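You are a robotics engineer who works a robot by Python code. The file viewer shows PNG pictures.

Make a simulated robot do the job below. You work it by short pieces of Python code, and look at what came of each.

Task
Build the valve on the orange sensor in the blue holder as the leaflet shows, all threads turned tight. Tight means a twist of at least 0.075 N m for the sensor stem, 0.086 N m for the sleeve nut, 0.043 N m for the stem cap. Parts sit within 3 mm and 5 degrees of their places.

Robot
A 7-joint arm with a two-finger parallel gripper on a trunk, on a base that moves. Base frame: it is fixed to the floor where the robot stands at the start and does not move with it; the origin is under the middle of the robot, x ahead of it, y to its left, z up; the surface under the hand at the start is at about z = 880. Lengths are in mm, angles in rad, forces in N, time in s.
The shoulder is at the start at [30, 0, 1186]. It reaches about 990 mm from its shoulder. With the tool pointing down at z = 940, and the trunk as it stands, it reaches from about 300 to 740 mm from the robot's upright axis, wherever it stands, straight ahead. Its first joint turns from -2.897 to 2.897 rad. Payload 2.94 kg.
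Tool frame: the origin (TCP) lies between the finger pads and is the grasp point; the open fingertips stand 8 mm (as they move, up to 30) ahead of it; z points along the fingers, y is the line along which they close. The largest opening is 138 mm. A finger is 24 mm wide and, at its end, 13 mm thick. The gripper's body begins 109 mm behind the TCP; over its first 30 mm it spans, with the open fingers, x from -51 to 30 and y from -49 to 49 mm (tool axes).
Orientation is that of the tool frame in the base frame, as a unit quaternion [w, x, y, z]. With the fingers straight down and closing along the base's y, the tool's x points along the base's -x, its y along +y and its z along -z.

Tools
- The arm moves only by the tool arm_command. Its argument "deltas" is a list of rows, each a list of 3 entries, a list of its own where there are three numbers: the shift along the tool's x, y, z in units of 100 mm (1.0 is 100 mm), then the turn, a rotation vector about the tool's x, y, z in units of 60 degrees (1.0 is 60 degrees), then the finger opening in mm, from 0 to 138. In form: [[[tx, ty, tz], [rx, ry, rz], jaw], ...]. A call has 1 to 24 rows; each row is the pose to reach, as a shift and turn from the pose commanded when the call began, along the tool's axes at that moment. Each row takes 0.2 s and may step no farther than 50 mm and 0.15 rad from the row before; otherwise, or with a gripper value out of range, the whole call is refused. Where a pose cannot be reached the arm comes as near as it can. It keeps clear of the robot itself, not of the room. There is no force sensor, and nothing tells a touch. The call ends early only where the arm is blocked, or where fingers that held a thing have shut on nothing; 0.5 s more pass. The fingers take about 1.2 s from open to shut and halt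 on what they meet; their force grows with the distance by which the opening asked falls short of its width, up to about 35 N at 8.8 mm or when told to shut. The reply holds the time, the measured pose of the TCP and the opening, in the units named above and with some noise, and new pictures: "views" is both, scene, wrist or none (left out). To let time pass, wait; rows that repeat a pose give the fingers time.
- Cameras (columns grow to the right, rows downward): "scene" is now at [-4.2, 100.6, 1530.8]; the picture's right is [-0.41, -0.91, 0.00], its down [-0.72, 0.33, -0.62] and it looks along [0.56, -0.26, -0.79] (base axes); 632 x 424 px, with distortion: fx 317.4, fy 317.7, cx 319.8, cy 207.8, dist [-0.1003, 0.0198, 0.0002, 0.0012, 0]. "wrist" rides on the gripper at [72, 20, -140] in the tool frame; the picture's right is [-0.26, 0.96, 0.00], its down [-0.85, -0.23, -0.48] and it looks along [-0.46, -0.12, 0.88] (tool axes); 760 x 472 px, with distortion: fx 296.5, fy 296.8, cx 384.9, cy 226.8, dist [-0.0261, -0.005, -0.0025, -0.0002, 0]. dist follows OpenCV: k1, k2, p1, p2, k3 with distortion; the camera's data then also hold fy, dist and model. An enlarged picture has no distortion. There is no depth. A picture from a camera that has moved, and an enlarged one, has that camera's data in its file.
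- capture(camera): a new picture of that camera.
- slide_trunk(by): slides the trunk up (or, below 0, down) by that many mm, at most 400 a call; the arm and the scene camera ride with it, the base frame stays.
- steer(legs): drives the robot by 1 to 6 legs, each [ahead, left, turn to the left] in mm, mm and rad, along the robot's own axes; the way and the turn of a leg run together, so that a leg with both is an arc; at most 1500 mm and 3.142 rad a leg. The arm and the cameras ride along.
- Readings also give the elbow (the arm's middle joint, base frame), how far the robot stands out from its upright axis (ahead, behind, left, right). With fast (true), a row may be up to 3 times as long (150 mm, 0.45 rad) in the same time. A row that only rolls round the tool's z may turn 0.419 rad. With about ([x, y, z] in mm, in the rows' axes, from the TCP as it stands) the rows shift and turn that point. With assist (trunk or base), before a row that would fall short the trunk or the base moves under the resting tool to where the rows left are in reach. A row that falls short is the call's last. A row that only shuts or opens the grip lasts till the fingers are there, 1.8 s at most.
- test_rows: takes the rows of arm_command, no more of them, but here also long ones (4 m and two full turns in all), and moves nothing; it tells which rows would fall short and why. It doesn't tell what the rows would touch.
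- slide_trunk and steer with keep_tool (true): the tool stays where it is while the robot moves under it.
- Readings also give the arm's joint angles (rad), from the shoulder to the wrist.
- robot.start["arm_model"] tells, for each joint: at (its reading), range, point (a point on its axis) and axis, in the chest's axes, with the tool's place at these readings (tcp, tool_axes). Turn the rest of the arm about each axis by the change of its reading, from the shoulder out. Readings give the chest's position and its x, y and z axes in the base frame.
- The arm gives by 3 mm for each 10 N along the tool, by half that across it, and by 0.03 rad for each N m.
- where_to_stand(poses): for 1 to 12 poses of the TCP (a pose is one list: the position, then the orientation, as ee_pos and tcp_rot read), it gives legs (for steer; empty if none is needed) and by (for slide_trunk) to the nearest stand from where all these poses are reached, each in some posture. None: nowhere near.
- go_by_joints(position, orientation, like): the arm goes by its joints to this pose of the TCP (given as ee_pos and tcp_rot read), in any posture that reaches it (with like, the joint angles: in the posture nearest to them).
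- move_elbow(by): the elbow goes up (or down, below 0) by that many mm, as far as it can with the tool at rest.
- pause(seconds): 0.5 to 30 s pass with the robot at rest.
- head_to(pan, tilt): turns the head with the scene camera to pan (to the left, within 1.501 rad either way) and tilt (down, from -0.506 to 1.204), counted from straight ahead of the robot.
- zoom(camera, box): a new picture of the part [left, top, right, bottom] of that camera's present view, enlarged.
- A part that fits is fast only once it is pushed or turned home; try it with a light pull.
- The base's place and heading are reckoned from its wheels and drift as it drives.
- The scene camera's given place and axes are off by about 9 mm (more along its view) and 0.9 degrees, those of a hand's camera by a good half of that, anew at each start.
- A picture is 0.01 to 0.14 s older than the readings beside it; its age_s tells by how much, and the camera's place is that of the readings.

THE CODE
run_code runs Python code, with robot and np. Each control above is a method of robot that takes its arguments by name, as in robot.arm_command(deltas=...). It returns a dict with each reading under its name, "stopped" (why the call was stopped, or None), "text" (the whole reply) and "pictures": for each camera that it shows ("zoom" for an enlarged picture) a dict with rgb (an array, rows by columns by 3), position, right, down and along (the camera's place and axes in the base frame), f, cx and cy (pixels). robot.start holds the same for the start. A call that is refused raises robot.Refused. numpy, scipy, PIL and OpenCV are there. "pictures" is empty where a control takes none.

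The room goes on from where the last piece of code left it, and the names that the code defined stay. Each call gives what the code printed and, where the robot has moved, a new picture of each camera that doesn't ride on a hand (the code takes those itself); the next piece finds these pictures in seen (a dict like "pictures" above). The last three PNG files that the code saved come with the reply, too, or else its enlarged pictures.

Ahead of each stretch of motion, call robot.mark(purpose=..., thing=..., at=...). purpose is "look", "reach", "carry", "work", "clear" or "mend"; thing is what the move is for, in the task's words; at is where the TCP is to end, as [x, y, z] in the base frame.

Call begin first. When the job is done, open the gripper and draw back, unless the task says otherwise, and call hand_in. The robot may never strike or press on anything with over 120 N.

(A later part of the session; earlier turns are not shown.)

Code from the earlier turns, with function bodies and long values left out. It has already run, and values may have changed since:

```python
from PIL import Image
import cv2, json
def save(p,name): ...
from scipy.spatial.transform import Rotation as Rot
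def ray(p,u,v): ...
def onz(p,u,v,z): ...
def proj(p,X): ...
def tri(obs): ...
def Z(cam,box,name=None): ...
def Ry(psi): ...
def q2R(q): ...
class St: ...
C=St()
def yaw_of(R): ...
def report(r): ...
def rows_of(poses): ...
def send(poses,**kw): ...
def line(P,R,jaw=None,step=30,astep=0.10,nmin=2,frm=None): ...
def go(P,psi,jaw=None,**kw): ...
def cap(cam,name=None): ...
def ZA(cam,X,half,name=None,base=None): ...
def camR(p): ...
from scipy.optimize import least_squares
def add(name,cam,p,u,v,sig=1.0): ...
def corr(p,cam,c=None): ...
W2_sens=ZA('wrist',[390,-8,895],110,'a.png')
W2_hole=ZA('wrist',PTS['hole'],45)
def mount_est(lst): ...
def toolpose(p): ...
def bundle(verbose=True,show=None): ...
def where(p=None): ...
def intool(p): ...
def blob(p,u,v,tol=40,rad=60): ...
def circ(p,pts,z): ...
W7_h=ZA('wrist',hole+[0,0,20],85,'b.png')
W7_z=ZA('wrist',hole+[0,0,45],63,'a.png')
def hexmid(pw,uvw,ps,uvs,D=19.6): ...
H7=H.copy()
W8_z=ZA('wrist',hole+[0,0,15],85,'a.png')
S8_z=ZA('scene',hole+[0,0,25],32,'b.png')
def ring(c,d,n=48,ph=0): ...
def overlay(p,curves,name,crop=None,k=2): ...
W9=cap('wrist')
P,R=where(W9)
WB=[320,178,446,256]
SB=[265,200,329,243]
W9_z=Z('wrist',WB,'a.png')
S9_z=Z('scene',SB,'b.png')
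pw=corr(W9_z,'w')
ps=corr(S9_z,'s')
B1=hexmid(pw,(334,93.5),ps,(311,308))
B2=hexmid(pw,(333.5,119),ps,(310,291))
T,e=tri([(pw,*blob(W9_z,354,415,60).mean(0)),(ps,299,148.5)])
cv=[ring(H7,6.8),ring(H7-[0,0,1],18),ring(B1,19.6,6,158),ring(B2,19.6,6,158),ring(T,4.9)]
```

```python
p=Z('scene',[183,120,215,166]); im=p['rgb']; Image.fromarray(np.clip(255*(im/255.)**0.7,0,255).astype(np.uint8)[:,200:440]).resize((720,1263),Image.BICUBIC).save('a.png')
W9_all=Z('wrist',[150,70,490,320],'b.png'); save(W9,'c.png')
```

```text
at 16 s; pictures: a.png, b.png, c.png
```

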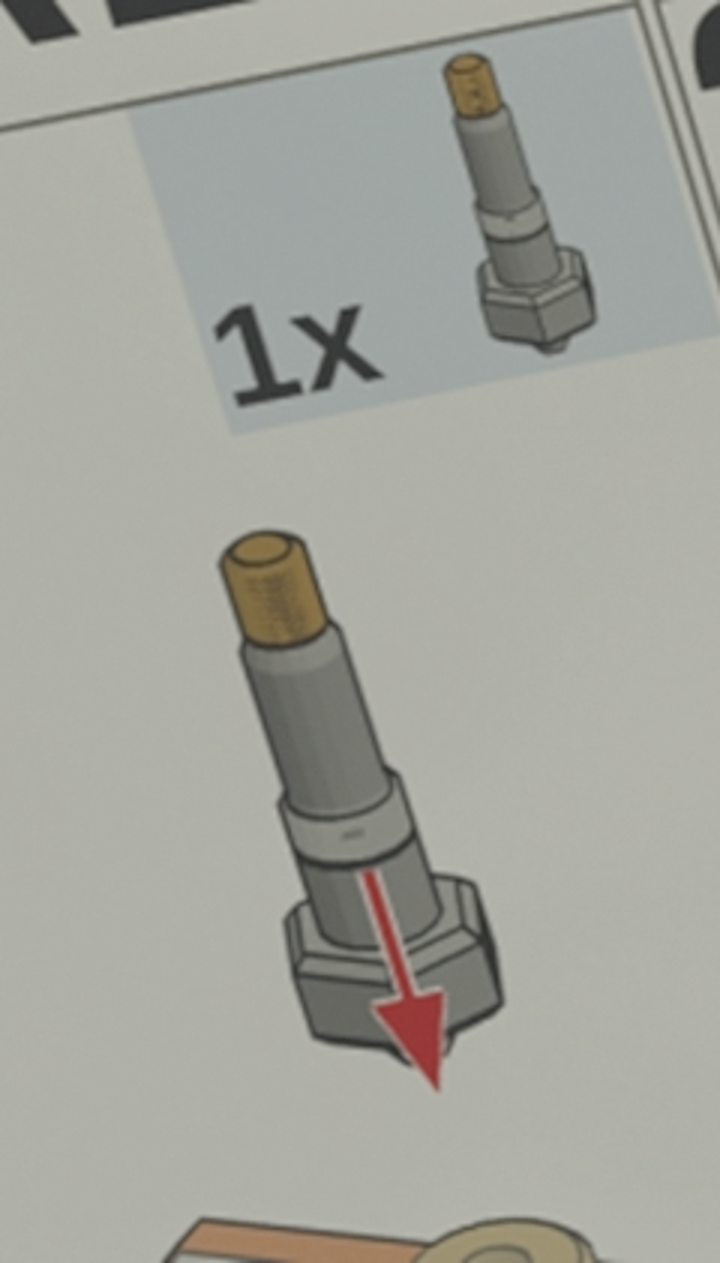

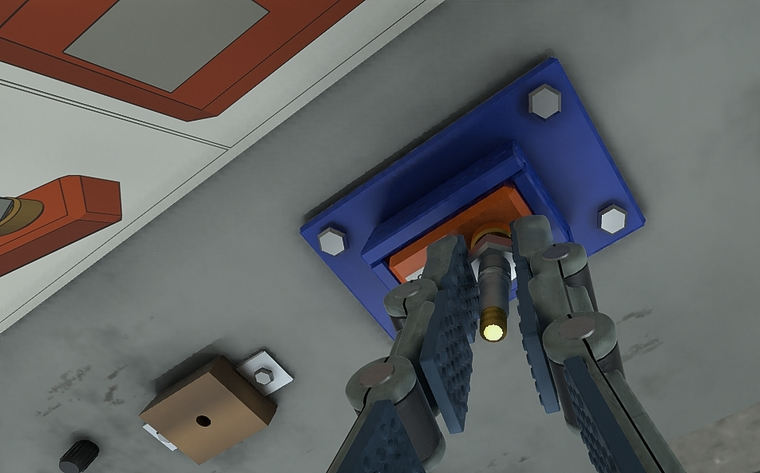

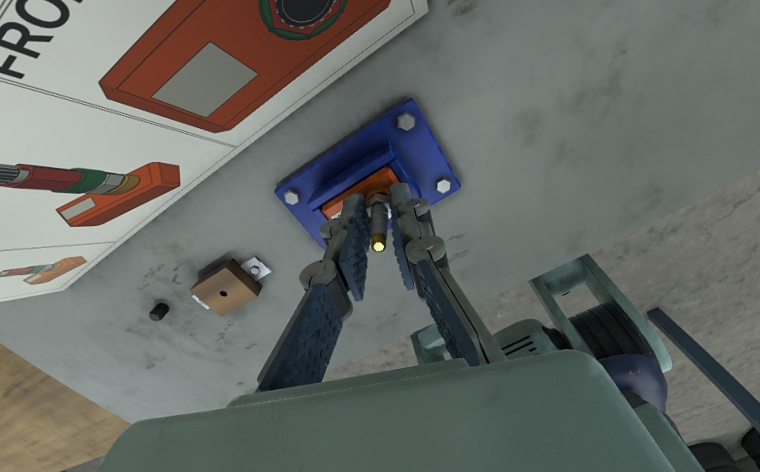

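```python
def turn(dpsi,off,dz=0.,dxy=(0,0),jaw=None,astep=8.0):
    off=np.array([off[0],off[1],0.]); A=C.P+C.R@off; n=max(1,int(np.ceil(abs(dpsi)/astep))); poses=[]
    for i in range(1,n+1):
        s=i/n; R=Rot.from_euler('z',dpsi*s,degrees=True).as_matrix()@C.R
        poses.append((A+np.array([dxy[0],dxy[1],dz])*s-R@off,R,C.jaw if jaw is None else jaw))
    return send(poses)
VIEWS=[]
def look(wb=None,sb=None,names=('a.png','b.png')):
    global P,R,Wf,Wz,Sz
    Wf=cap('wrist'); P,R=where(Wf); Wz=Z('wrist',wb or WB,names[0]); Sz=Z('scene',sb or SB,names[1]); VIEWS.append((Wf,Wz,Sz,C.P.copy(),C.R.copy()))
robot.mark(purpose='work',thing='sensor stem',at=[387,-21,955])
OFF=(-0.5,-1.1)
r=turn(-90,OFF,dz=0)
look()
```

```text
t 18.5 stopped None pos [386.2, -21.0, 960.0] cmd [385.52 -20.03 957.69] yaw 67.98 (cmd 68.00) zaxis(deg) [ 0.38 -0.16] open 17.1 q [0.674, 0.408, 0.695, 2.281, -0.485, 0.586, -0.796] elbow [173.2, -89.2, 1506.2] trunk [-406.0, 47.0]
tool [386.16 -21.4  959.65] yaw 68.14 tilt [ 0.55 -0.18] err vs cmd [ 0.64 -1.37  1.97]
at 18 s; pictures: scene, a.png, b.png
```

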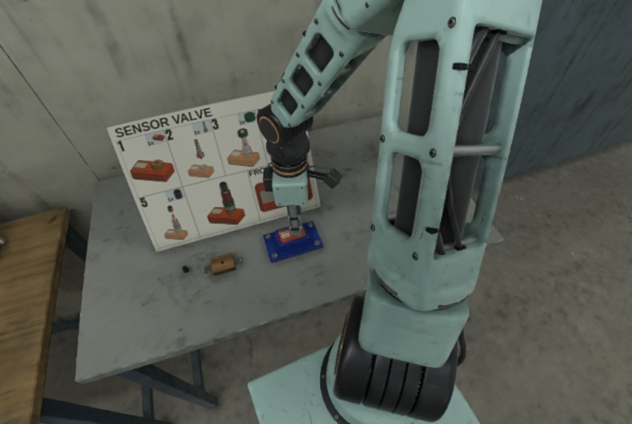

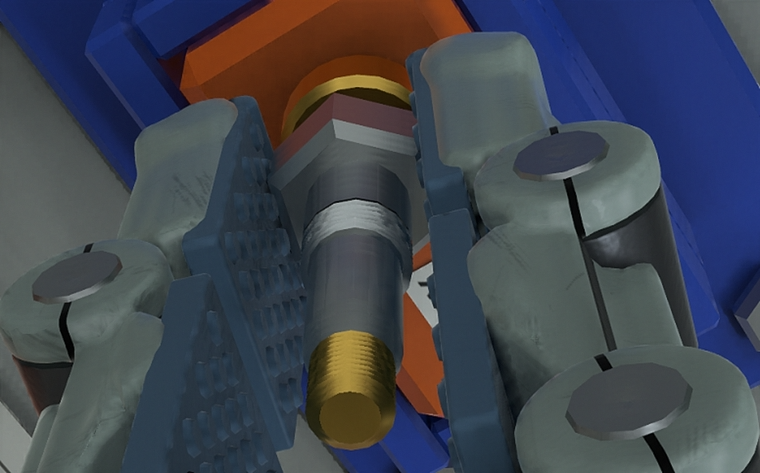

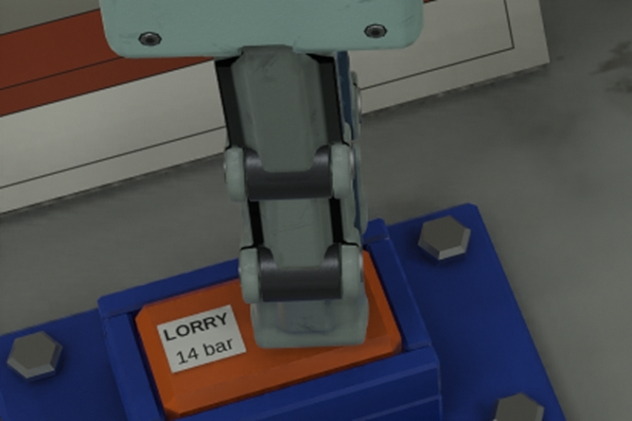

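```python
r=turn(-180,OFF,dz=-0.6)
look()
print(r['text'])
def strip(views,name,crop=(260,30,450,200),k=3):
    ims=[np.clip(255*(v['rgb'][crop[1]:crop[3],crop[0]:crop[2]]/255.)**0.7,0,255).astype(np.uint8) for v in views]
    im=np.concatenate(ims,1); Image.fromarray(cv2.resize(im,None,fx=k,fy=k,interpolation=cv2.INTER_CUBIC)).save(name)
strip([W9_z]+[v[1] for v in VIEWS],'c.png')
```

```text
t 23.4 stopped None pos [386.4, -20.8, 959.8] cmd [387.93 -19.93 957.09] yaw -111.60 (cmd -112.00) zaxis(deg) [-0.13 -0.22] open 17.1 q [0.026, 0.335, -0.033, 2.272, 0.016, 0.538, 1.88] elbow [180.3, -5.9, 1513.1] trunk [-406.0, 47.0]
tool [387.14 -21.08 958.61] yaw -111.71 tilt [-0.16 -0.17] err vs cmd [-0.79 -1.15  1.52]
time_s: 23.4
ee_pos: [386.4, -20.8, 959.8]
tcp_rot: [0.001, 0.827, 0.562, -0.002]
opening: 17.1
joint angles: [0.026, 0.335, -0.033, 2.272, 0.016, 0.538, 1.88]
elbow: [180.3, -5.9, 1513.1]
joints allow a turn about the tool's z of: [2.094, -5.934]
trunk travel left (down, up): [-406.0, 47.0]
robot x, y, heading: [0.5, 3.4, 0.002]
stands out: [455.0, 283.0, 283.0, 283.0]
chest position: [-0.3, 0.1, 1185.9]
chest axes: [[1.0, 0.0, 0.0005], [0.0, 1.0, 0.0001], [-0.0005, -0.0001, 1.0]]
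head pan, tilt: [-0.426, 0.904]
at 23 s; pictures: scene, a.png, b.png, c.png
```

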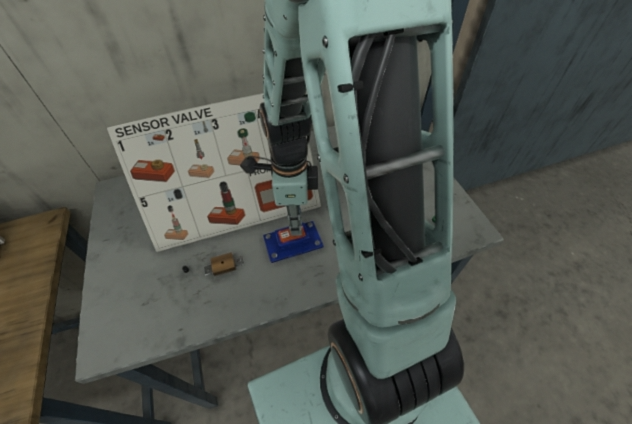

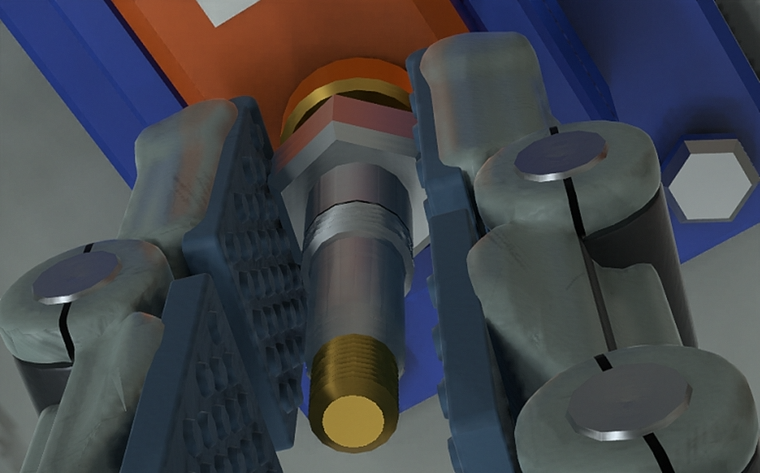

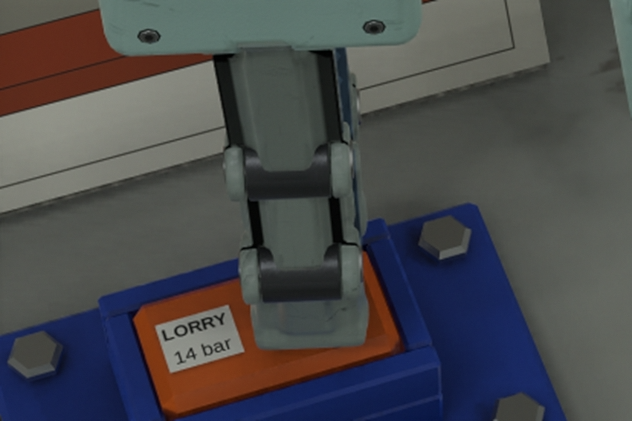

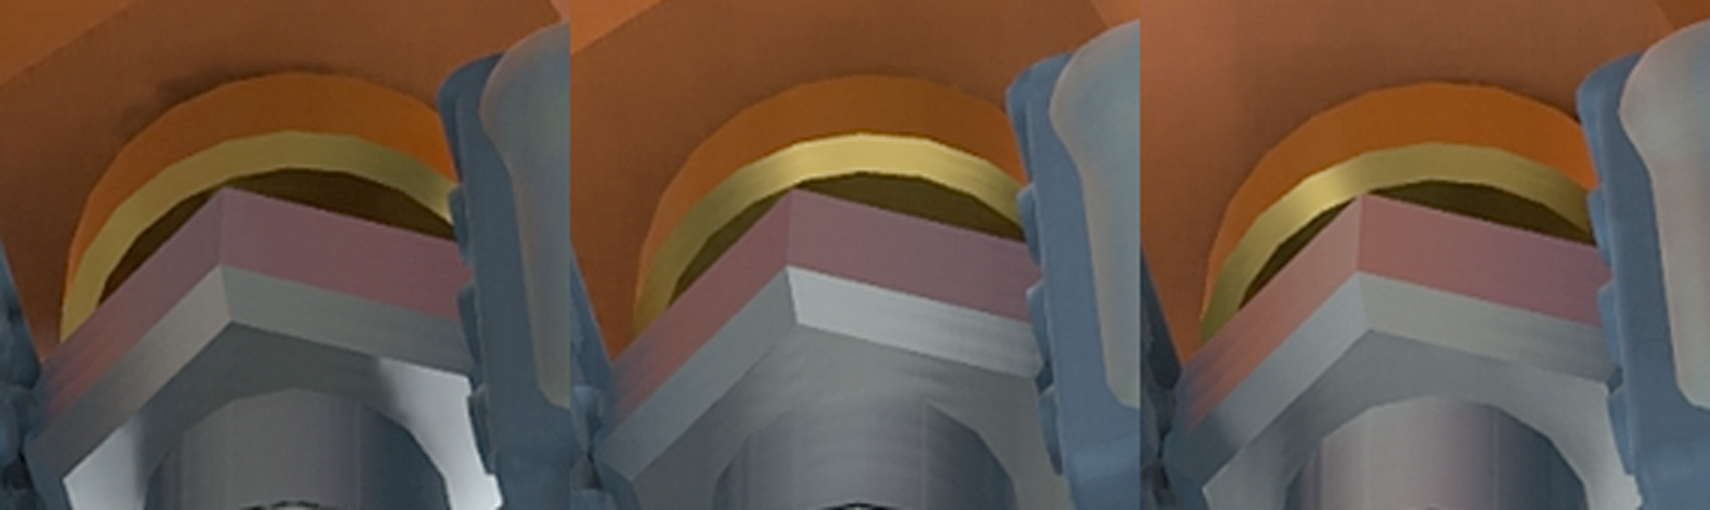

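```python
r=turn(-90,OFF,dz=-0.4)
look()
strip([W9_z]+[v[1] for v in VIEWS[-2:]],'c.png')
```

```text
t 26.1 stopped None pos [386.5, -20.7, 959.4] cmd [386.77 -21.18 956.69] yaw 158.10 (cmd 158.00) zaxis(deg) [ 0.09 -0.13] open 17.1 q [-0.559, 0.419, -0.695, 2.272, 0.482, 0.593, 3.026] elbow [188.3, 72.9, 1503.4] trunk [-406.0, 47.0]
tool [386.68 -19.65 958.47] yaw 158.01 tilt [ 0.09 -0.05] err vs cmd [-0.09  1.53  1.78]
at 26 s; pictures: scene, a.png, b.png, c.png
```

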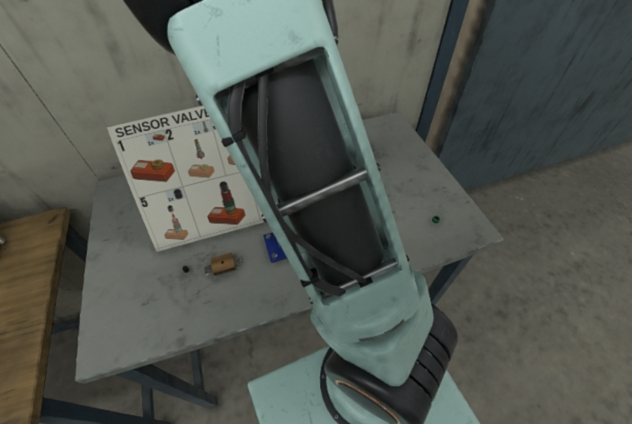

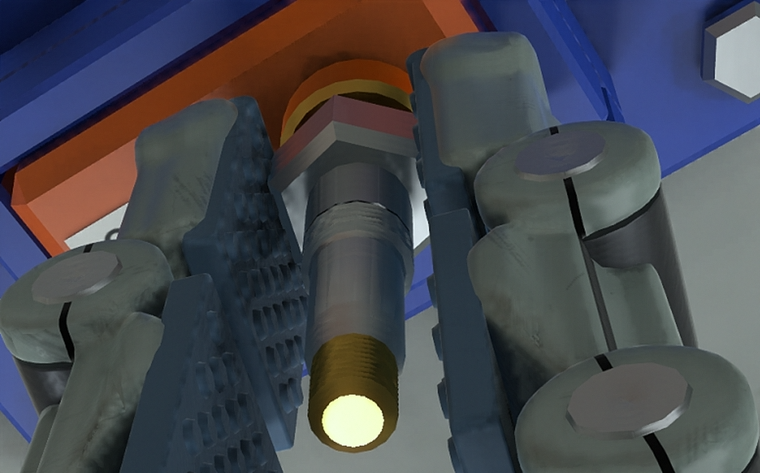

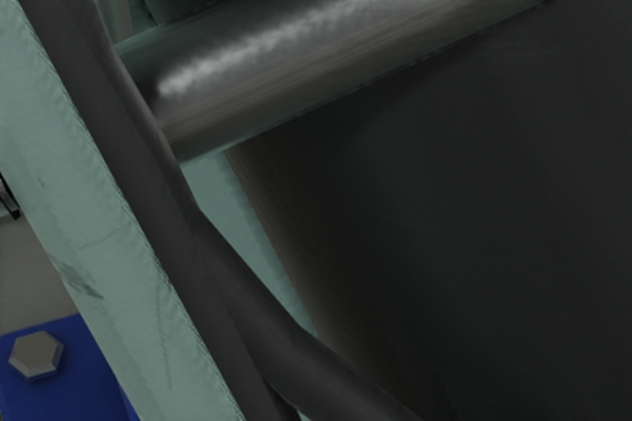

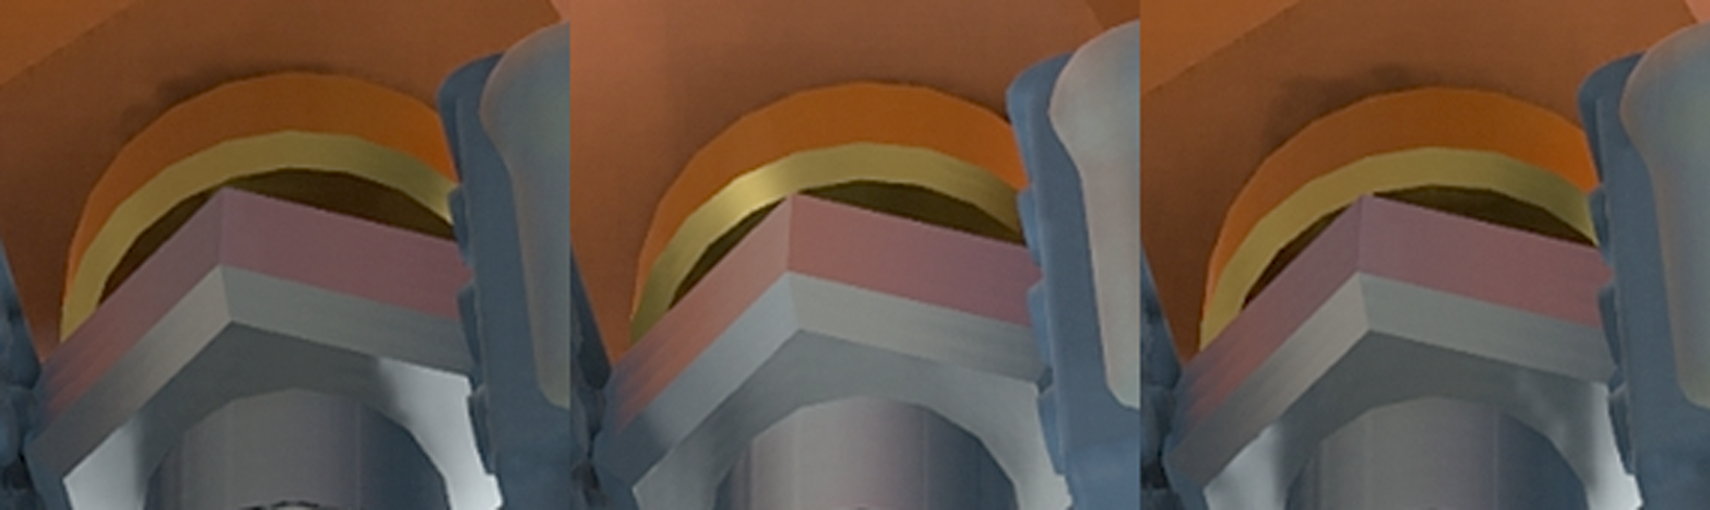

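```python
from scipy.ndimage import map_coordinates, gaussian_filter
def edges(p,X,N,w=4,sig=0.8):
    # X: 3D points on the expected edge, N: 3D points a little outward; returns refined pixels and strength
    im=gaussian_filter(p['rgb'].astype(float),(sig,sig,0)); uv=proj(p,X); n=proj(p,N)-uv; n/=np.linalg.norm(n,axis=1)[:,None]
    s=np.arange(-w,w+.01,0.25); out=[];st=[]
    for a,b in zip(uv,n):
        q=a+s[:,None]*b; pr=np.stack([map_coordinates(im[...,c],[q[:,1],q[:,0]],order=3,prefilter=False) for c in range(3)],1)
        g=np.linalg.norm(np.gradient(pr,axis=0),axis=1); i=int(np.argmax(g[2:-2]))+2; lo,hi=max(0,i-4),min(len(s),i+5)
        ww=g[lo:hi]-g[lo:hi].min(); t=(ww*s[lo:hi]).sum()/max(ww.sum(),1e-9); out.append(a+t*b); st.append(g[i]*4)
    return np.array(out),np.array(st)
def arc(c,d,a0,a1,n=30):
    a=np.radians(np.linspace(a0,a1,n)); return np.array(c,float)+np.stack([np.cos(a),np.sin(a),0*a],1)*d/2
def fitcirc(p,c,d,arcs=((0,360),),w=4,fixd=False,it=3,n=40):
    c=np.array(c,float)
    for k in range(it):
        X=np.concatenate([arc(c,d,*a,n) for a in arcs]); N=np.concatenate([arc(c,d+1,*a,n) for a in arcs])
        uv,st=edges(p,X,N,w if k==0 else min(w,3)); Q=np.array([onz(p,u,v,c[2])[:2] for u,v in uv])
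        f=lambda x:np.linalg.norm(Q-x[:2],axis=1)-(d if fixd else x[2])/2
        s=least_squares(f,[c[0],c[1],d],loss='cauchy',f_scale=0.08); c[:2]=s.x[:2]; d=d if fixd else s.x[2]
    return c,round(float(d),2),round(float(np.median(abs(f(s.x)))),3)
p=corr(W2_hole,'w'); c0=onz(corr(W2_sens,'w'),352,208.5,924.7)
print('hole',fitcirc(p,c0,6.8)); print('top face',fitcirc(p,c0,15.8,w=3)); print('outer',fitcirc(p,c0-[0,0,1],18,w=3))
p=corr(W7_z,'w'); print(fitcirc(p,H7,6.8),fitcirc(p,H7,15.8,arcs=((-80,70),)),fitcirc(p,H7-[0,0,1],18,arcs=((-80,70),)))
def gap(Wz,z0=34.5):
    p=intool(Wz)
    # hex lower edges
    cen=np.array([-0.6,-1.1,30.]); ds=[]
    for k in range(2):
        A=[];b=[]
        for a in (30,-30):
            nrm=np.array([np.cos(np.radians(a)),np.sin(np.radians(a)),0]); t=np.array([-nrm[1],nrm[0],0])
            X=cen+8.5*nrm+np.linspace(-3,3,20)[:,None]*t; uv,st=edges(p,X,X+nrm,3)
            A.append(nrm[:2]); b.append(np.median([onz(p,u,v,30)@nrm for u,v in uv])-8.5)
        cen[:2]=np.linalg.solve(A,b)
    c,d,e=fitcirc(p,[cen[0],cen[1],z0+1],18,arcs=((-60,35),),fixd=True,w=5)
    sl=(p['position'][0]-8)/(z0-p['position'][2])
    return cen,c,e,round(z0+(c[0]-cen[0])/sl*-1-30,2)
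for v in [W9_z]+[v[1] for v in VIEWS]: print(gap(v))
```

```text
hole (array([387.72, -20.26, 924.7 ]), 6.72, 0.007)
top face (array([387.72, -20.25, 924.7 ]), 16.07, 0.021)
outer (array([387.7 , -20.26, 923.7 ]), 18.11, 0.021)
(array([387.94, -19.82, 924.72]), 6.69, 0.008) (array([387.96, -19.82, 924.72]), 16.04, 0.016) (array([387.97, -19.84, 923.72]), 18.05, 0.019)
(array([-0.44, -1.01, 30.  ]), array([-0.1 , -0.88, 35.5 ]), 0.02, np.float64(3.61))
(array([-0.47, -1.07, 30.  ]), array([-0.21, -0.9 , 35.5 ]), 0.02, np.float64(3.81))
(array([-0.62, -1.1 , 30.  ]), array([-0.52, -1.02, 35.5 ]), 0.02, np.float64(4.24))
(array([-0.68, -1.09, 30.  ]), array([-0.69, -1.07, 35.5 ]), 0.02, np.float64(4.53))
at 26 s; pictures: none, as the robot has not moved
```

```python
def roll(dpsi,off=(0,0),jaw=None,astep=20.0,ease=True):
    # pure roll about a point beside the TCP; dpsi>0 is anticlockwise from above
    jaw=C.jaw if jaw is None else jaw
    n=max(1,int(np.ceil(abs(dpsi)/astep))); w=np.ones(n)
    if ease and n>3: w=np.r_[0.5,np.ones(n-1),0.5]
    s=np.cumsum(w)/w.sum(); off=np.array([off[0],off[1],0.])
    rows=[[[0,0,0],[0,0,float(-dpsi*t/60)],float(jaw)] for t in s]
    r=robot.arm_command(deltas=rows,about=off.tolist()) if np.any(off) else robot.arm_command(deltas=rows)
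    A=C.P+C.R@off; C.R=C.R@Rot.from_euler('z',-dpsi,degrees=True).as_matrix(); C.P=A-C.R@off; C.jaw=jaw; C.last=r
    C.log.append((C.P.copy(),C.R.copy(),C.jaw,{k:v for k,v in r.items() if k!='pictures'})); report(r)
    if r['stopped']: print(r['text'])
    return r
r=send([(np.array([C.P[0],C.P[1]+0.4,959.5]),C.R,30)])
r=roll(360)
look()
```

```text
t 26.7 stopped None pos [386.4, -20.8, 959.4] cmd [386.77 -20.78 959.5 ] yaw 157.99 (cmd 158.00) zaxis(deg) [ 0.09 -0.13] open 30.6 q [-0.56, 0.417, -0.695, 2.274, 0.48, 0.592, 3.028] elbow [188.3, 72.9, 1503.4] trunk [-406.0, 47.0]
t 30.9 stopped None pos [386.5, -19.3, 959.9] cmd [386.77 -20.78 959.5 ] yaw 158.32 (cmd 158.00) zaxis(deg) [-0.04 -0.23] open 30.6 q [0.677, 0.417, 0.702, 2.274, -0.487, 0.6, -2.368] elbow [175.9, -90.3, 1504.2] trunk [-406.0, 47.0]
tool [386.91 -19.52 959.43] yaw 158.28 tilt [-0.06 -0.04] err vs cmd [ 0.13  1.26 -0.07]
at 31 s; pictures: scene, a.png, b.png
```

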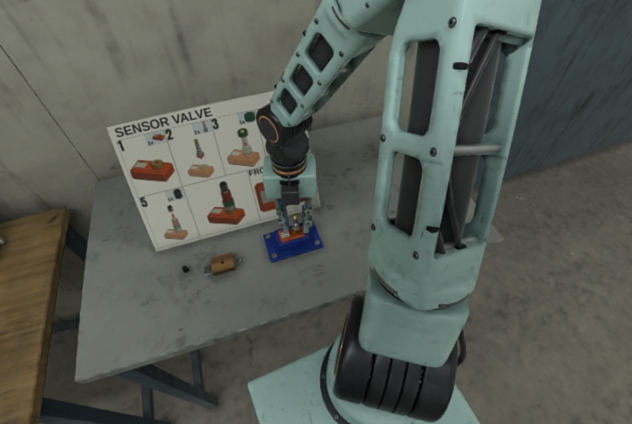

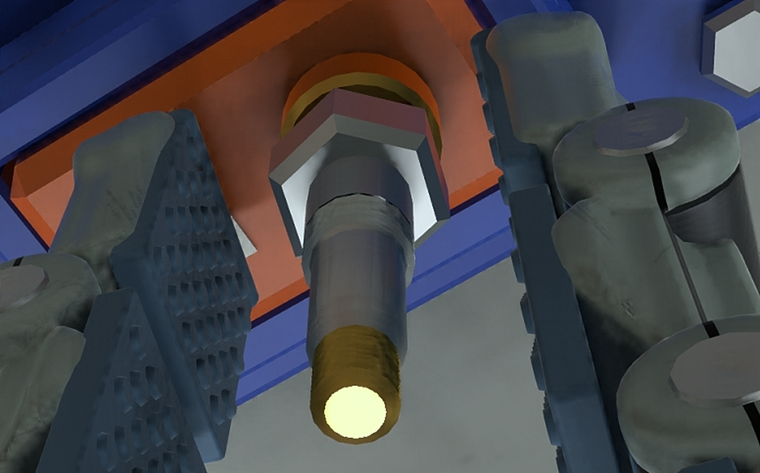

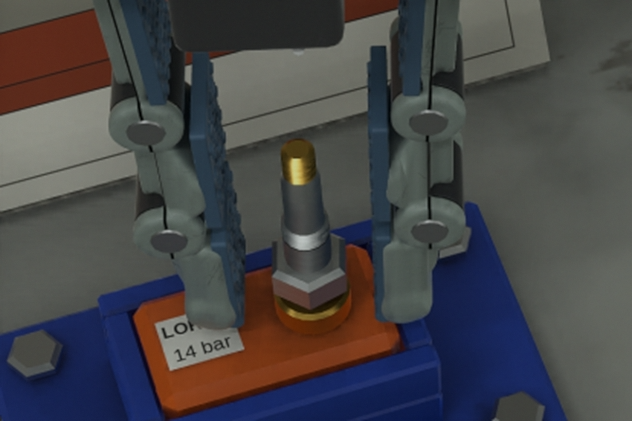

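```python
def gap(Wz,g0):
    p=intool(Wz); cen=np.array([-0.5,-1.05,30.]); ang=[]
    for k in range(3):
        A=[];b=[];ang=[]
        for a in (30,-30):
            nrm=np.array([np.cos(np.radians(a)),np.sin(np.radians(a)),0]); t=np.array([-nrm[1],nrm[0],0])
            X=cen+8.5*nrm+np.linspace(-3,3,20)[:,None]*t; uv,st=edges(p,X,X+nrm,5 if k==0 else 3)
            Q=np.array([onz(p,u,v,30) for u,v in uv]); A.append(nrm[:2]); b.append(np.median(Q@nrm)-8.5); ang.append(np.degrees(np.polyfit(Q@t,Q@nrm,1)[0]))
        cen[:2]=np.linalg.solve(A,b)
    c,d,e=fitcirc(p,[cen[0],cen[1],31+g0],18,arcs=((-60,35),),fixd=True,w=4)
    sl=(p['position'][0]-8)/(30+g0-p['position'][2])
    g=g0+(c[0]-cen[0])/sl; print('hex',cen,'ang',np.array(ang),'boss',c,e,'gap %.2f'%g); return g
g=gap(Wz,4.4)
r=send([(C.P,C.R,12)])
for i in range(2):
    r=turn(-180,OFF,dz=-0.6); look(); g=gap(Wz,g-0.5)
    if r['stopped'] or r['opening']>17.6: break
strip([v[1] for v in VIEWS[-3:]],'b.png')
```

```text
hex [ 0.08 -0.84 30.  ] ang [0.01 0.05] boss [ 0.12 -0.81 35.4 ] 0.022 gap 4.51
t 31.4 stopped None pos [386.6, -19.5, 959.8] cmd [386.77 -20.78 959.5 ] yaw 157.85 (cmd 158.00) zaxis(deg) [-0.02 -0.11] open 17.1 q [0.677, 0.417, 0.7, 2.274, -0.485, 0.599, -2.363] elbow [175.9, -90.3, 1504.2] trunk [-406.0, 47.0]
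t 36.4 stopped None pos [387.8, -19.9, 958.5] cmd [386.67 -18.37 958.9 ] yaw -21.90 (cmd -22.00) zaxis(deg) [ 0.09 -0.13] open 17.1 q [0.017, 0.33, -0.04, 2.276, 0.019, 0.532, 0.311] elbow [178.8, -4.2, 1515.4] trunk [-406.0, 47.0]
tool [387.37 -19.82 958.33] yaw -21.87 tilt [ 0.1  -0.16] err vs cmd [ 0.7  -1.45 -0.57]
hex [-0.05 -1.11 30.  ] ang [0.18 1.61] boss [-0.09 -1.1  35.01] 0.017 gap 3.89
t 41.3 stopped None pos [387.2, -20.5, 960.6] cmd [386.77 -20.78 958.3 ] yaw 157.99 (cmd 158.00) zaxis(deg) [ 0. -0.] open 17.1 q [-0.686, 0.476, -0.846, 2.274, 0.618, 0.632, 2.904] elbow [191.4, 96.6, 1496.3] trunk [-406.0, 47.0]
tool [388.29 -19.73 958.49] yaw 158.04 tilt [0.02 0.02] err vs cmd [1.52 1.06 0.19]
hex [ 0.06 -1.28 30.  ] ang [-0.62  2.5 ] boss [-0.07 -1.05 34.39] 0.02 gap 3.05
at 41 s; pictures: scene, a.png, b.png
```

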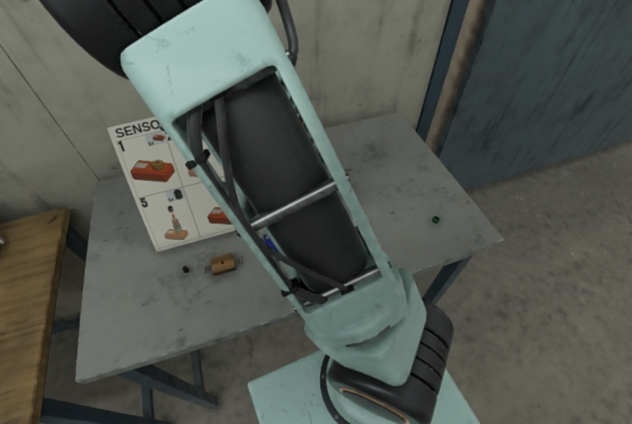

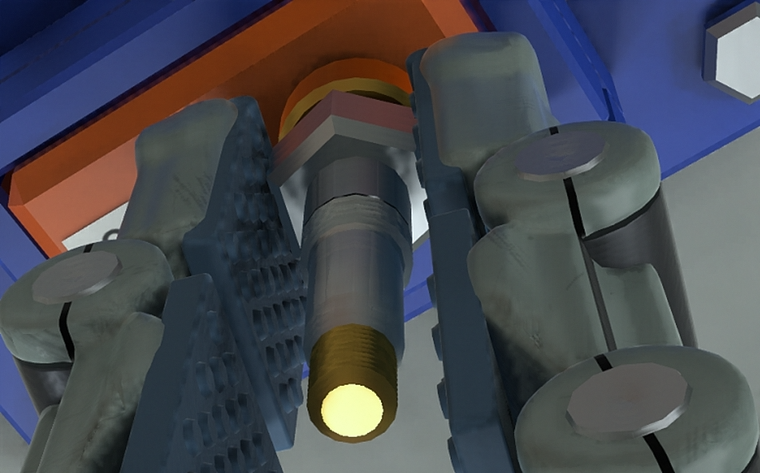

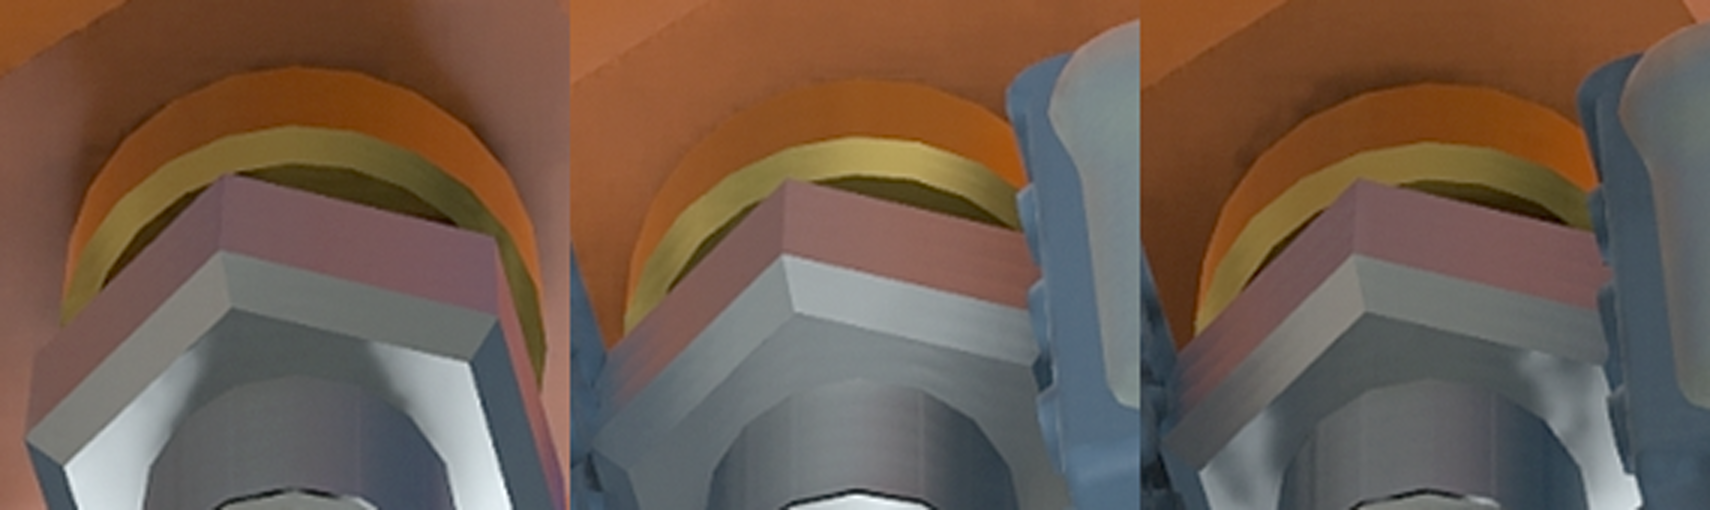

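```python
def gap(Wz,g0):
    p=intool(Wz); cen=np.array([0.0,-1.05,30.]); ang=[]
    for k in range(3):
        A=[];b=[];ang=[]
        for a,tr in ((30,(-4,1.5)),(-30,(-1,4))):
            nrm=np.array([np.cos(np.radians(a)),np.sin(np.radians(a)),0]); t=np.array([-nrm[1],nrm[0],0])
            X=cen+8.5*nrm+np.linspace(*tr,25)[:,None]*t
            q=dict(p); im=p['rgb'].astype(float); ch=255*im[...,2]/(im.sum(2)+10); q['rgb']=np.stack([ch]*3,2)
            uv,st=edges(q,X,X+nrm,6 if k==0 else 3)
            Q=np.array([onz(p,u,v,30) for u,v in uv]); A.append(nrm[:2]); b.append(np.median(Q@nrm)-8.5); ang.append(np.degrees(np.polyfit(Q@t,Q@nrm,1)[0]))
        cen[:2]=np.linalg.solve(A,b)
    c,d,e=fitcirc(p,[cen[0],cen[1],31+g0],18,arcs=((-60,35),),fixd=True,w=4)
    sl=(p['position'][0]-8)/(30+g0-p['position'][2])
    g=g0+(c[0]-cen[0])/sl; print('hex',cen,'ang',np.array(ang),'boss',c,e,'gap %.2f'%g); return g
for v,g0 in zip(VIEWS,(5.2,4.8,4.5,4.5,4,3.4)): g=gap(v[1],g0)
r=send([(C.P,C.R,30)]); r=roll(360); r=send([(C.P,C.R,12)])
for i in range(2):
    r=turn(-180,OFF,dz=-0.55); look(); g=gap(Wz,g-0.5)
    if r['stopped'] or r['opening']>17.4: break
strip([v[1] for v in VIEWS[-3:]],'b.png')
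```

```text
hex [-0.44 -1.05 30.  ] ang [-0.12  0.06] boss [-0.47 -0.99 36.2 ] 0.019 gap 5.12
hex [-0.59 -1.09 30.  ] ang [0.38 0.23] boss [-0.63 -1.06 35.8 ] 0.022 gap 4.68
hex [-0.64 -1.09 30.  ] ang [0.11 0.09] boss [-0.69 -1.07 35.5 ] 0.02 gap 4.36
hex [ 0.11 -0.83 30.  ] ang [-0.03 -0.04] boss [ 0.08 -0.82 35.5 ] 0.022 gap 4.42
hex [-0.01 -1.12 30.  ] ang [0.32 0.13] boss [-0.09 -1.1  35.  ] 0.017 gap 3.80
hex [-0.04 -1.03 30.  ] ang [0.58 0.29] boss [-0.07 -1.05 34.4 ] 0.02 gap 3.33
t 42.3 stopped None pos [387.2, -20.5, 960.6] cmd [386.77 -20.78 958.3 ] yaw 157.99 (cmd 158.00) zaxis(deg) [-0.02 -0.11] open 30.3 q [-0.686, 0.475, -0.846, 2.274, 0.616, 0.632, 2.904] elbow [191.4, 96.6, 1496.3] trunk [-406.0, 47.0]
t 46.5 stopped None pos [385.9, -20.8, 958.4] cmd [386.77 -20.78 958.3 ] yaw 158.32 (cmd 158.00) zaxis(deg) [ 0.16 -0.38] open 30.3 q [0.588, 0.393, 0.599, 2.279, -0.421, 0.571, -2.431] elbow [177.0, -74.2, 1507.1] trunk [-406.0, 47.0]
t 47.5 stopped None pos [386.0, -21.0, 958.3] cmd [386.77 -20.78 958.3 ] yaw 157.99 (cmd 158.00) zaxis(deg) [-0.27 -0.18] open 16.9 q [0.59, 0.398, 0.6, 2.272, -0.414, 0.581, -2.433] elbow [177.3, -76.4, 1507.5] trunk [-406.0, 47.0]
t 52.5 stopped None pos [387.1, -20.2, 958.5] cmd [386.67 -18.37 957.75] yaw -22.01 (cmd -22.00) zaxis(deg) [ 0.36 -0.54] open 16.9 q [-0.073, 0.337, -0.136, 2.278, 0.072, 0.525, 0.269] elbow [180.8, 6.6, 1516.4] trunk [-406.0, 47.0]
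tool [386.87 -20.25 958.58] yaw -22.00 tilt [ 0.3  -0.57] err vs cmd [ 0.2  -1.88  0.83]
hex [ 0.43 -1.05 30.  ] ang [ 1.01 -0.29] boss [ 0.47 -1.08 33.83] 0.02 gap 2.92
t 57.4 stopped None pos [386.6, -21.0, 959.1] cmd [386.77 -20.78 957.2 ] yaw 157.74 (cmd 158.00) zaxis(deg) [-0.22  0.04] open 16.9 q [-0.73, 0.503, -0.904, 2.272, 0.67, 0.656, 2.857] elbow [193.2, 107.4, 1490.8] trunk [-406.0, 47.0]
tool [386.86 -19.58 956.85] yaw 157.82 tilt [-0.19  0.07] err vs cmd [ 0.08  1.21 -0.35]
hex [ 0.42 -1.04 30.  ] ang [0.46 0.59] boss [ 0.42 -1.04 33.42] 0.025 gap 2.43
at 57 s; pictures: scene, a.png, b.png
```

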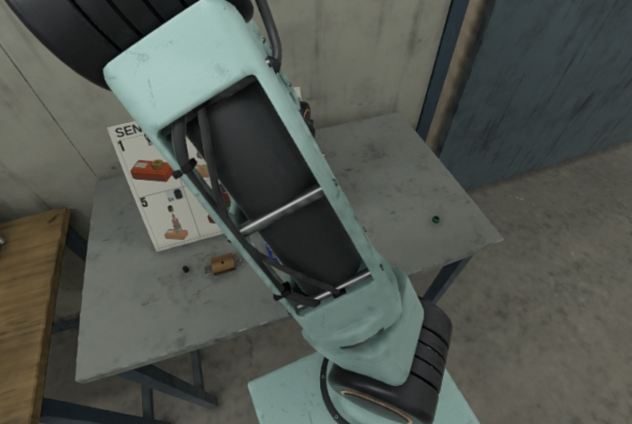

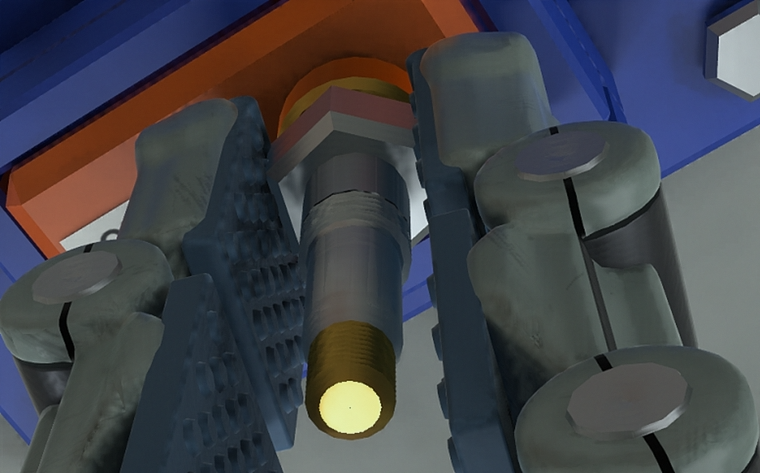

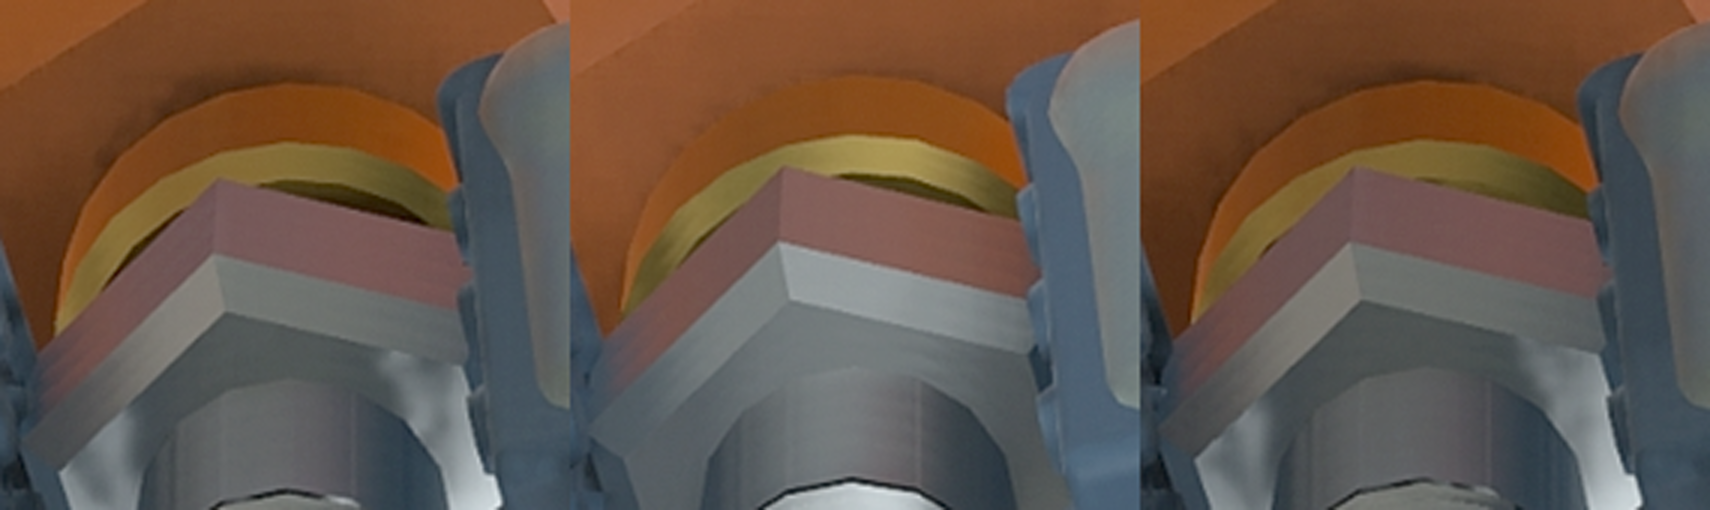

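```python
OFF=(-0.2,-1.05)
r=send([(C.P,C.R,30)]); r=roll(420,OFF); r=send([(C.P,C.R,12)])
def sens_ang(Sz):
    # label pose in the scene zoom: centre and angle
    im=Sz['rgb'].astype(int); m=((im.min(2)>95)&(np.ptp(im,axis=2)<30)).astype(np.uint8); m[:290]=0;m[385:]=0;m[:,:145]=0;m[:,255:]=0
    cs=cv2.findContours(m,cv2.RETR_EXTERNAL,cv2.CHAIN_APPROX_NONE)[0]
    return cv2.minAreaRect(max(cs,key=len)) if cs else None
tot=0
for d in (100,80,45,45,45,45):
    r=turn(-d,OFF,dz=-d/360); tot+=d; look(); g=gap(Wz,g-d/360)
    if r['stopped'] or r['opening']>17.35: break
print(tot)
strip([v[1] for v in VIEWS[-3:]],'c.png')
```

```text
t 57.9 stopped None pos [386.6, -21.3, 959.1] cmd [386.77 -20.78 957.2 ] yaw 157.85 (cmd 158.00) zaxis(deg) [-0.23  0.04] open 30.3 q [-0.73, 0.503, -0.902, 2.272, 0.67, 0.656, 2.857] elbow [193.2, 107.4, 1490.8] trunk [-406.0, 47.0]
Traceback (most recent call last):
  File "code32", line 3, in <module>
    r=send([(C.P,C.R,30)]); r=roll(420,OFF); r=send([(C.P,C.R,12)])
                              ~~~~^^^^^^^^^
  File "code29", line 9, in roll
    r=robot.arm_command(deltas=rows,about=off.tolist()) if np.any(off) else robot.arm_command(deltas=rows)
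      ~~~~~~~~~~~~~~~~~^^^^^^^^^^^^^^^^^^^^^^^^^^^^^^^^
Refused: -6.833333333333333 is not a number from -6.66667 to 6.66667
at 58 s; pictures: scene
```

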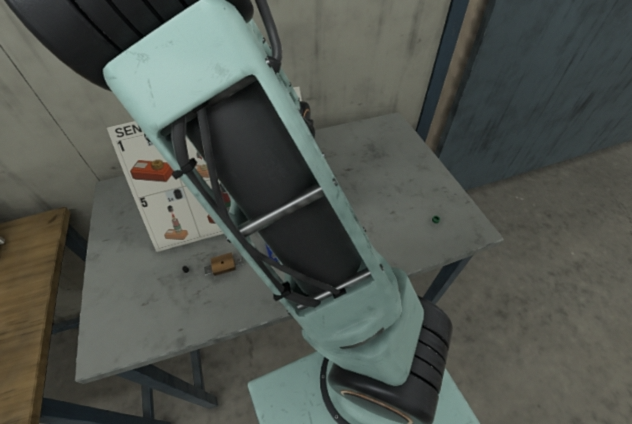

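```python
r=roll(360); r=send([(C.P,C.R,12)])
tot=0
for d in (100,80,45,45,45,45):
    r=turn(-d,OFF,dz=-d/360); tot+=d; look(); g=gap(Wz,g-d/360)
    if r['stopped'] or r['opening']>17.35: break
print(tot)
strip([v[1] for v in VIEWS[-3:]],'c.png')
```

```text
t 62.2 stopped None pos [386.5, -21.1, 959.0] cmd [386.77 -20.78 957.2 ] yaw 157.85 (cmd 158.00) zaxis(deg) [ 0.23 -0.04] open 30.3 q [0.59, 0.394, 0.597, 2.279, -0.417, 0.567, -2.429] elbow [176.8, -78.8, 1509.7] trunk [-406.0, 47.0]
t 62.7 stopped None pos [386.4, -21.0, 958.9] cmd [386.77 -20.78 957.2 ] yaw 157.99 (cmd 158.00) zaxis(deg) [ 0.22 -0.04] open 17.2 q [0.588, 0.394, 0.597, 2.279, -0.417, 0.567, -2.429] elbow [176.8, -78.8, 1509.7] trunk [-406.0, 47.0]
t 65.7 stopped None pos [386.8, -20.5, 958.8] cmd [385.99 -19.35 956.92] yaw 57.74 (cmd 58.00) zaxis(deg) [ 0.41 -0.03] open 17.2 q [0.223, 0.339, 0.187, 2.283, -0.127, 0.522, -0.942] elbow [176.3, -28.8, 1518.1] trunk [-406.0, 47.0]
tool [386.25 -19.72 957.02] yaw 57.66 tilt [ 0.39 -0.18] err vs cmd [ 0.27 -0.37  0.1 ]
hex [ 0.2  -1.07 30.  ] ang [ 2.68 -3.23] boss [ 0.24 -1.06 33.16] 0.02 gap 2.25
t 68.0 stopped None pos [387.7, -20.8, 958.0] cmd [387.19 -18.69 956.7 ] yaw -22.49 (cmd -22.00) zaxis(deg) [ 0.07 -0.25] open 17.2 q [-0.077, 0.342, -0.141, 2.274, 0.08, 0.529, 0.264] elbow [181.7, 6.9, 1516.5] trunk [-406.0, 47.0]
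tool [388.13 -20.45 956.35] yaw -22.30 tilt [ 0.06 -0.48] err vs cmd [ 0.94 -1.76 -0.35]
hex [ 0.17 -1.12 30.  ] ang [ 1.56 -0.47] boss [ 0.2  -1.06 33.03] 0.015 gap 2.09
t 69.5 stopped None pos [386.4, -22.0, 956.9] cmd [387.87 -19.14 956.58] yaw -67.16 (cmd -67.00) zaxis(deg) [ 0.1  -0.06] open 17.2 q [-0.232, 0.354, -0.321, 2.274, 0.209, 0.538, 0.922] elbow [185.8, 25.1, 1512.3] trunk [-406.0, 47.0]
tool [387.57 -21.29 956.99] yaw -67.04 tilt [-0.05 -0.15] err vs cmd [-0.3  -2.15  0.42]
hex [ 0.18 -1.05 30.  ] ang [ 1.34 -2.51] boss [ 0.18 -1.06 32.97] 0.021 gap 1.98
t 71.0 stopped None pos [386.2, -22.1, 956.7] cmd [388.03 -19.94 956.45] yaw -112.02 (cmd -112.00) zaxis(deg) [-0.16  0.03] open 17.2 q [-0.391, 0.384, -0.504, 2.271, 0.346, 0.562, 1.578] elbow [184.9, 46.3, 1509.7] trunk [-406.0, 47.0]
tool [387.41 -21.92 957.21] yaw -112.00 tilt [-0.26  0.09] err vs cmd [-0.62 -1.97  0.76]
hex [ 0.17 -0.99 30.  ] ang [ 0.06 -2.23] boss [ 0.17 -1.05 32.85] 0.017 gap 1.85
t 72.5 stopped None pos [386.0, -21.7, 956.5] cmd [387.58 -20.62 956.33] yaw -157.16 (cmd -157.00) zaxis(deg) [-0.11 -0.02] open 17.2 q [-0.581, 0.435, -0.723, 2.276, 0.517, 0.597, 2.21] elbow [186.7, 76.2, 1504.5] trunk [-406.0, 47.0]
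tool [387.8  -20.64 956.94] yaw -157.09 tilt [-0.12  0.04] err vs cmd [ 0.22 -0.01  0.62]
hex [ 0.23 -1.05 30.  ] ang [ 0.32 -1.51] boss [ 0.18 -1.06 32.73] 0.02 gap 1.60
t 74.0 stopped None pos [385.8, -20.3, 956.4] cmd [386.77 -20.78 956.2 ] yaw 158.21 (cmd 158.00) zaxis(deg) [-0.07  0.25] open 17.2 q [-0.749, 0.522, -0.932, 2.274, 0.709, 0.668, 2.815] elbow [194.9, 115.2, 1485.4] trunk [-406.0, 47.0]
tool [387.12 -21.91 956.32] yaw 158.15 tilt [-0.09  0.28] err vs cmd [ 0.35 -1.12  0.12]
hex [ 0.19 -1.07 30.  ] ang [0.42 0.  ] boss [ 0.18 -1.04 32.47] 0.023 gap 1.45
360
at 74 s; pictures: scene, a.png, b.png, c.png
```

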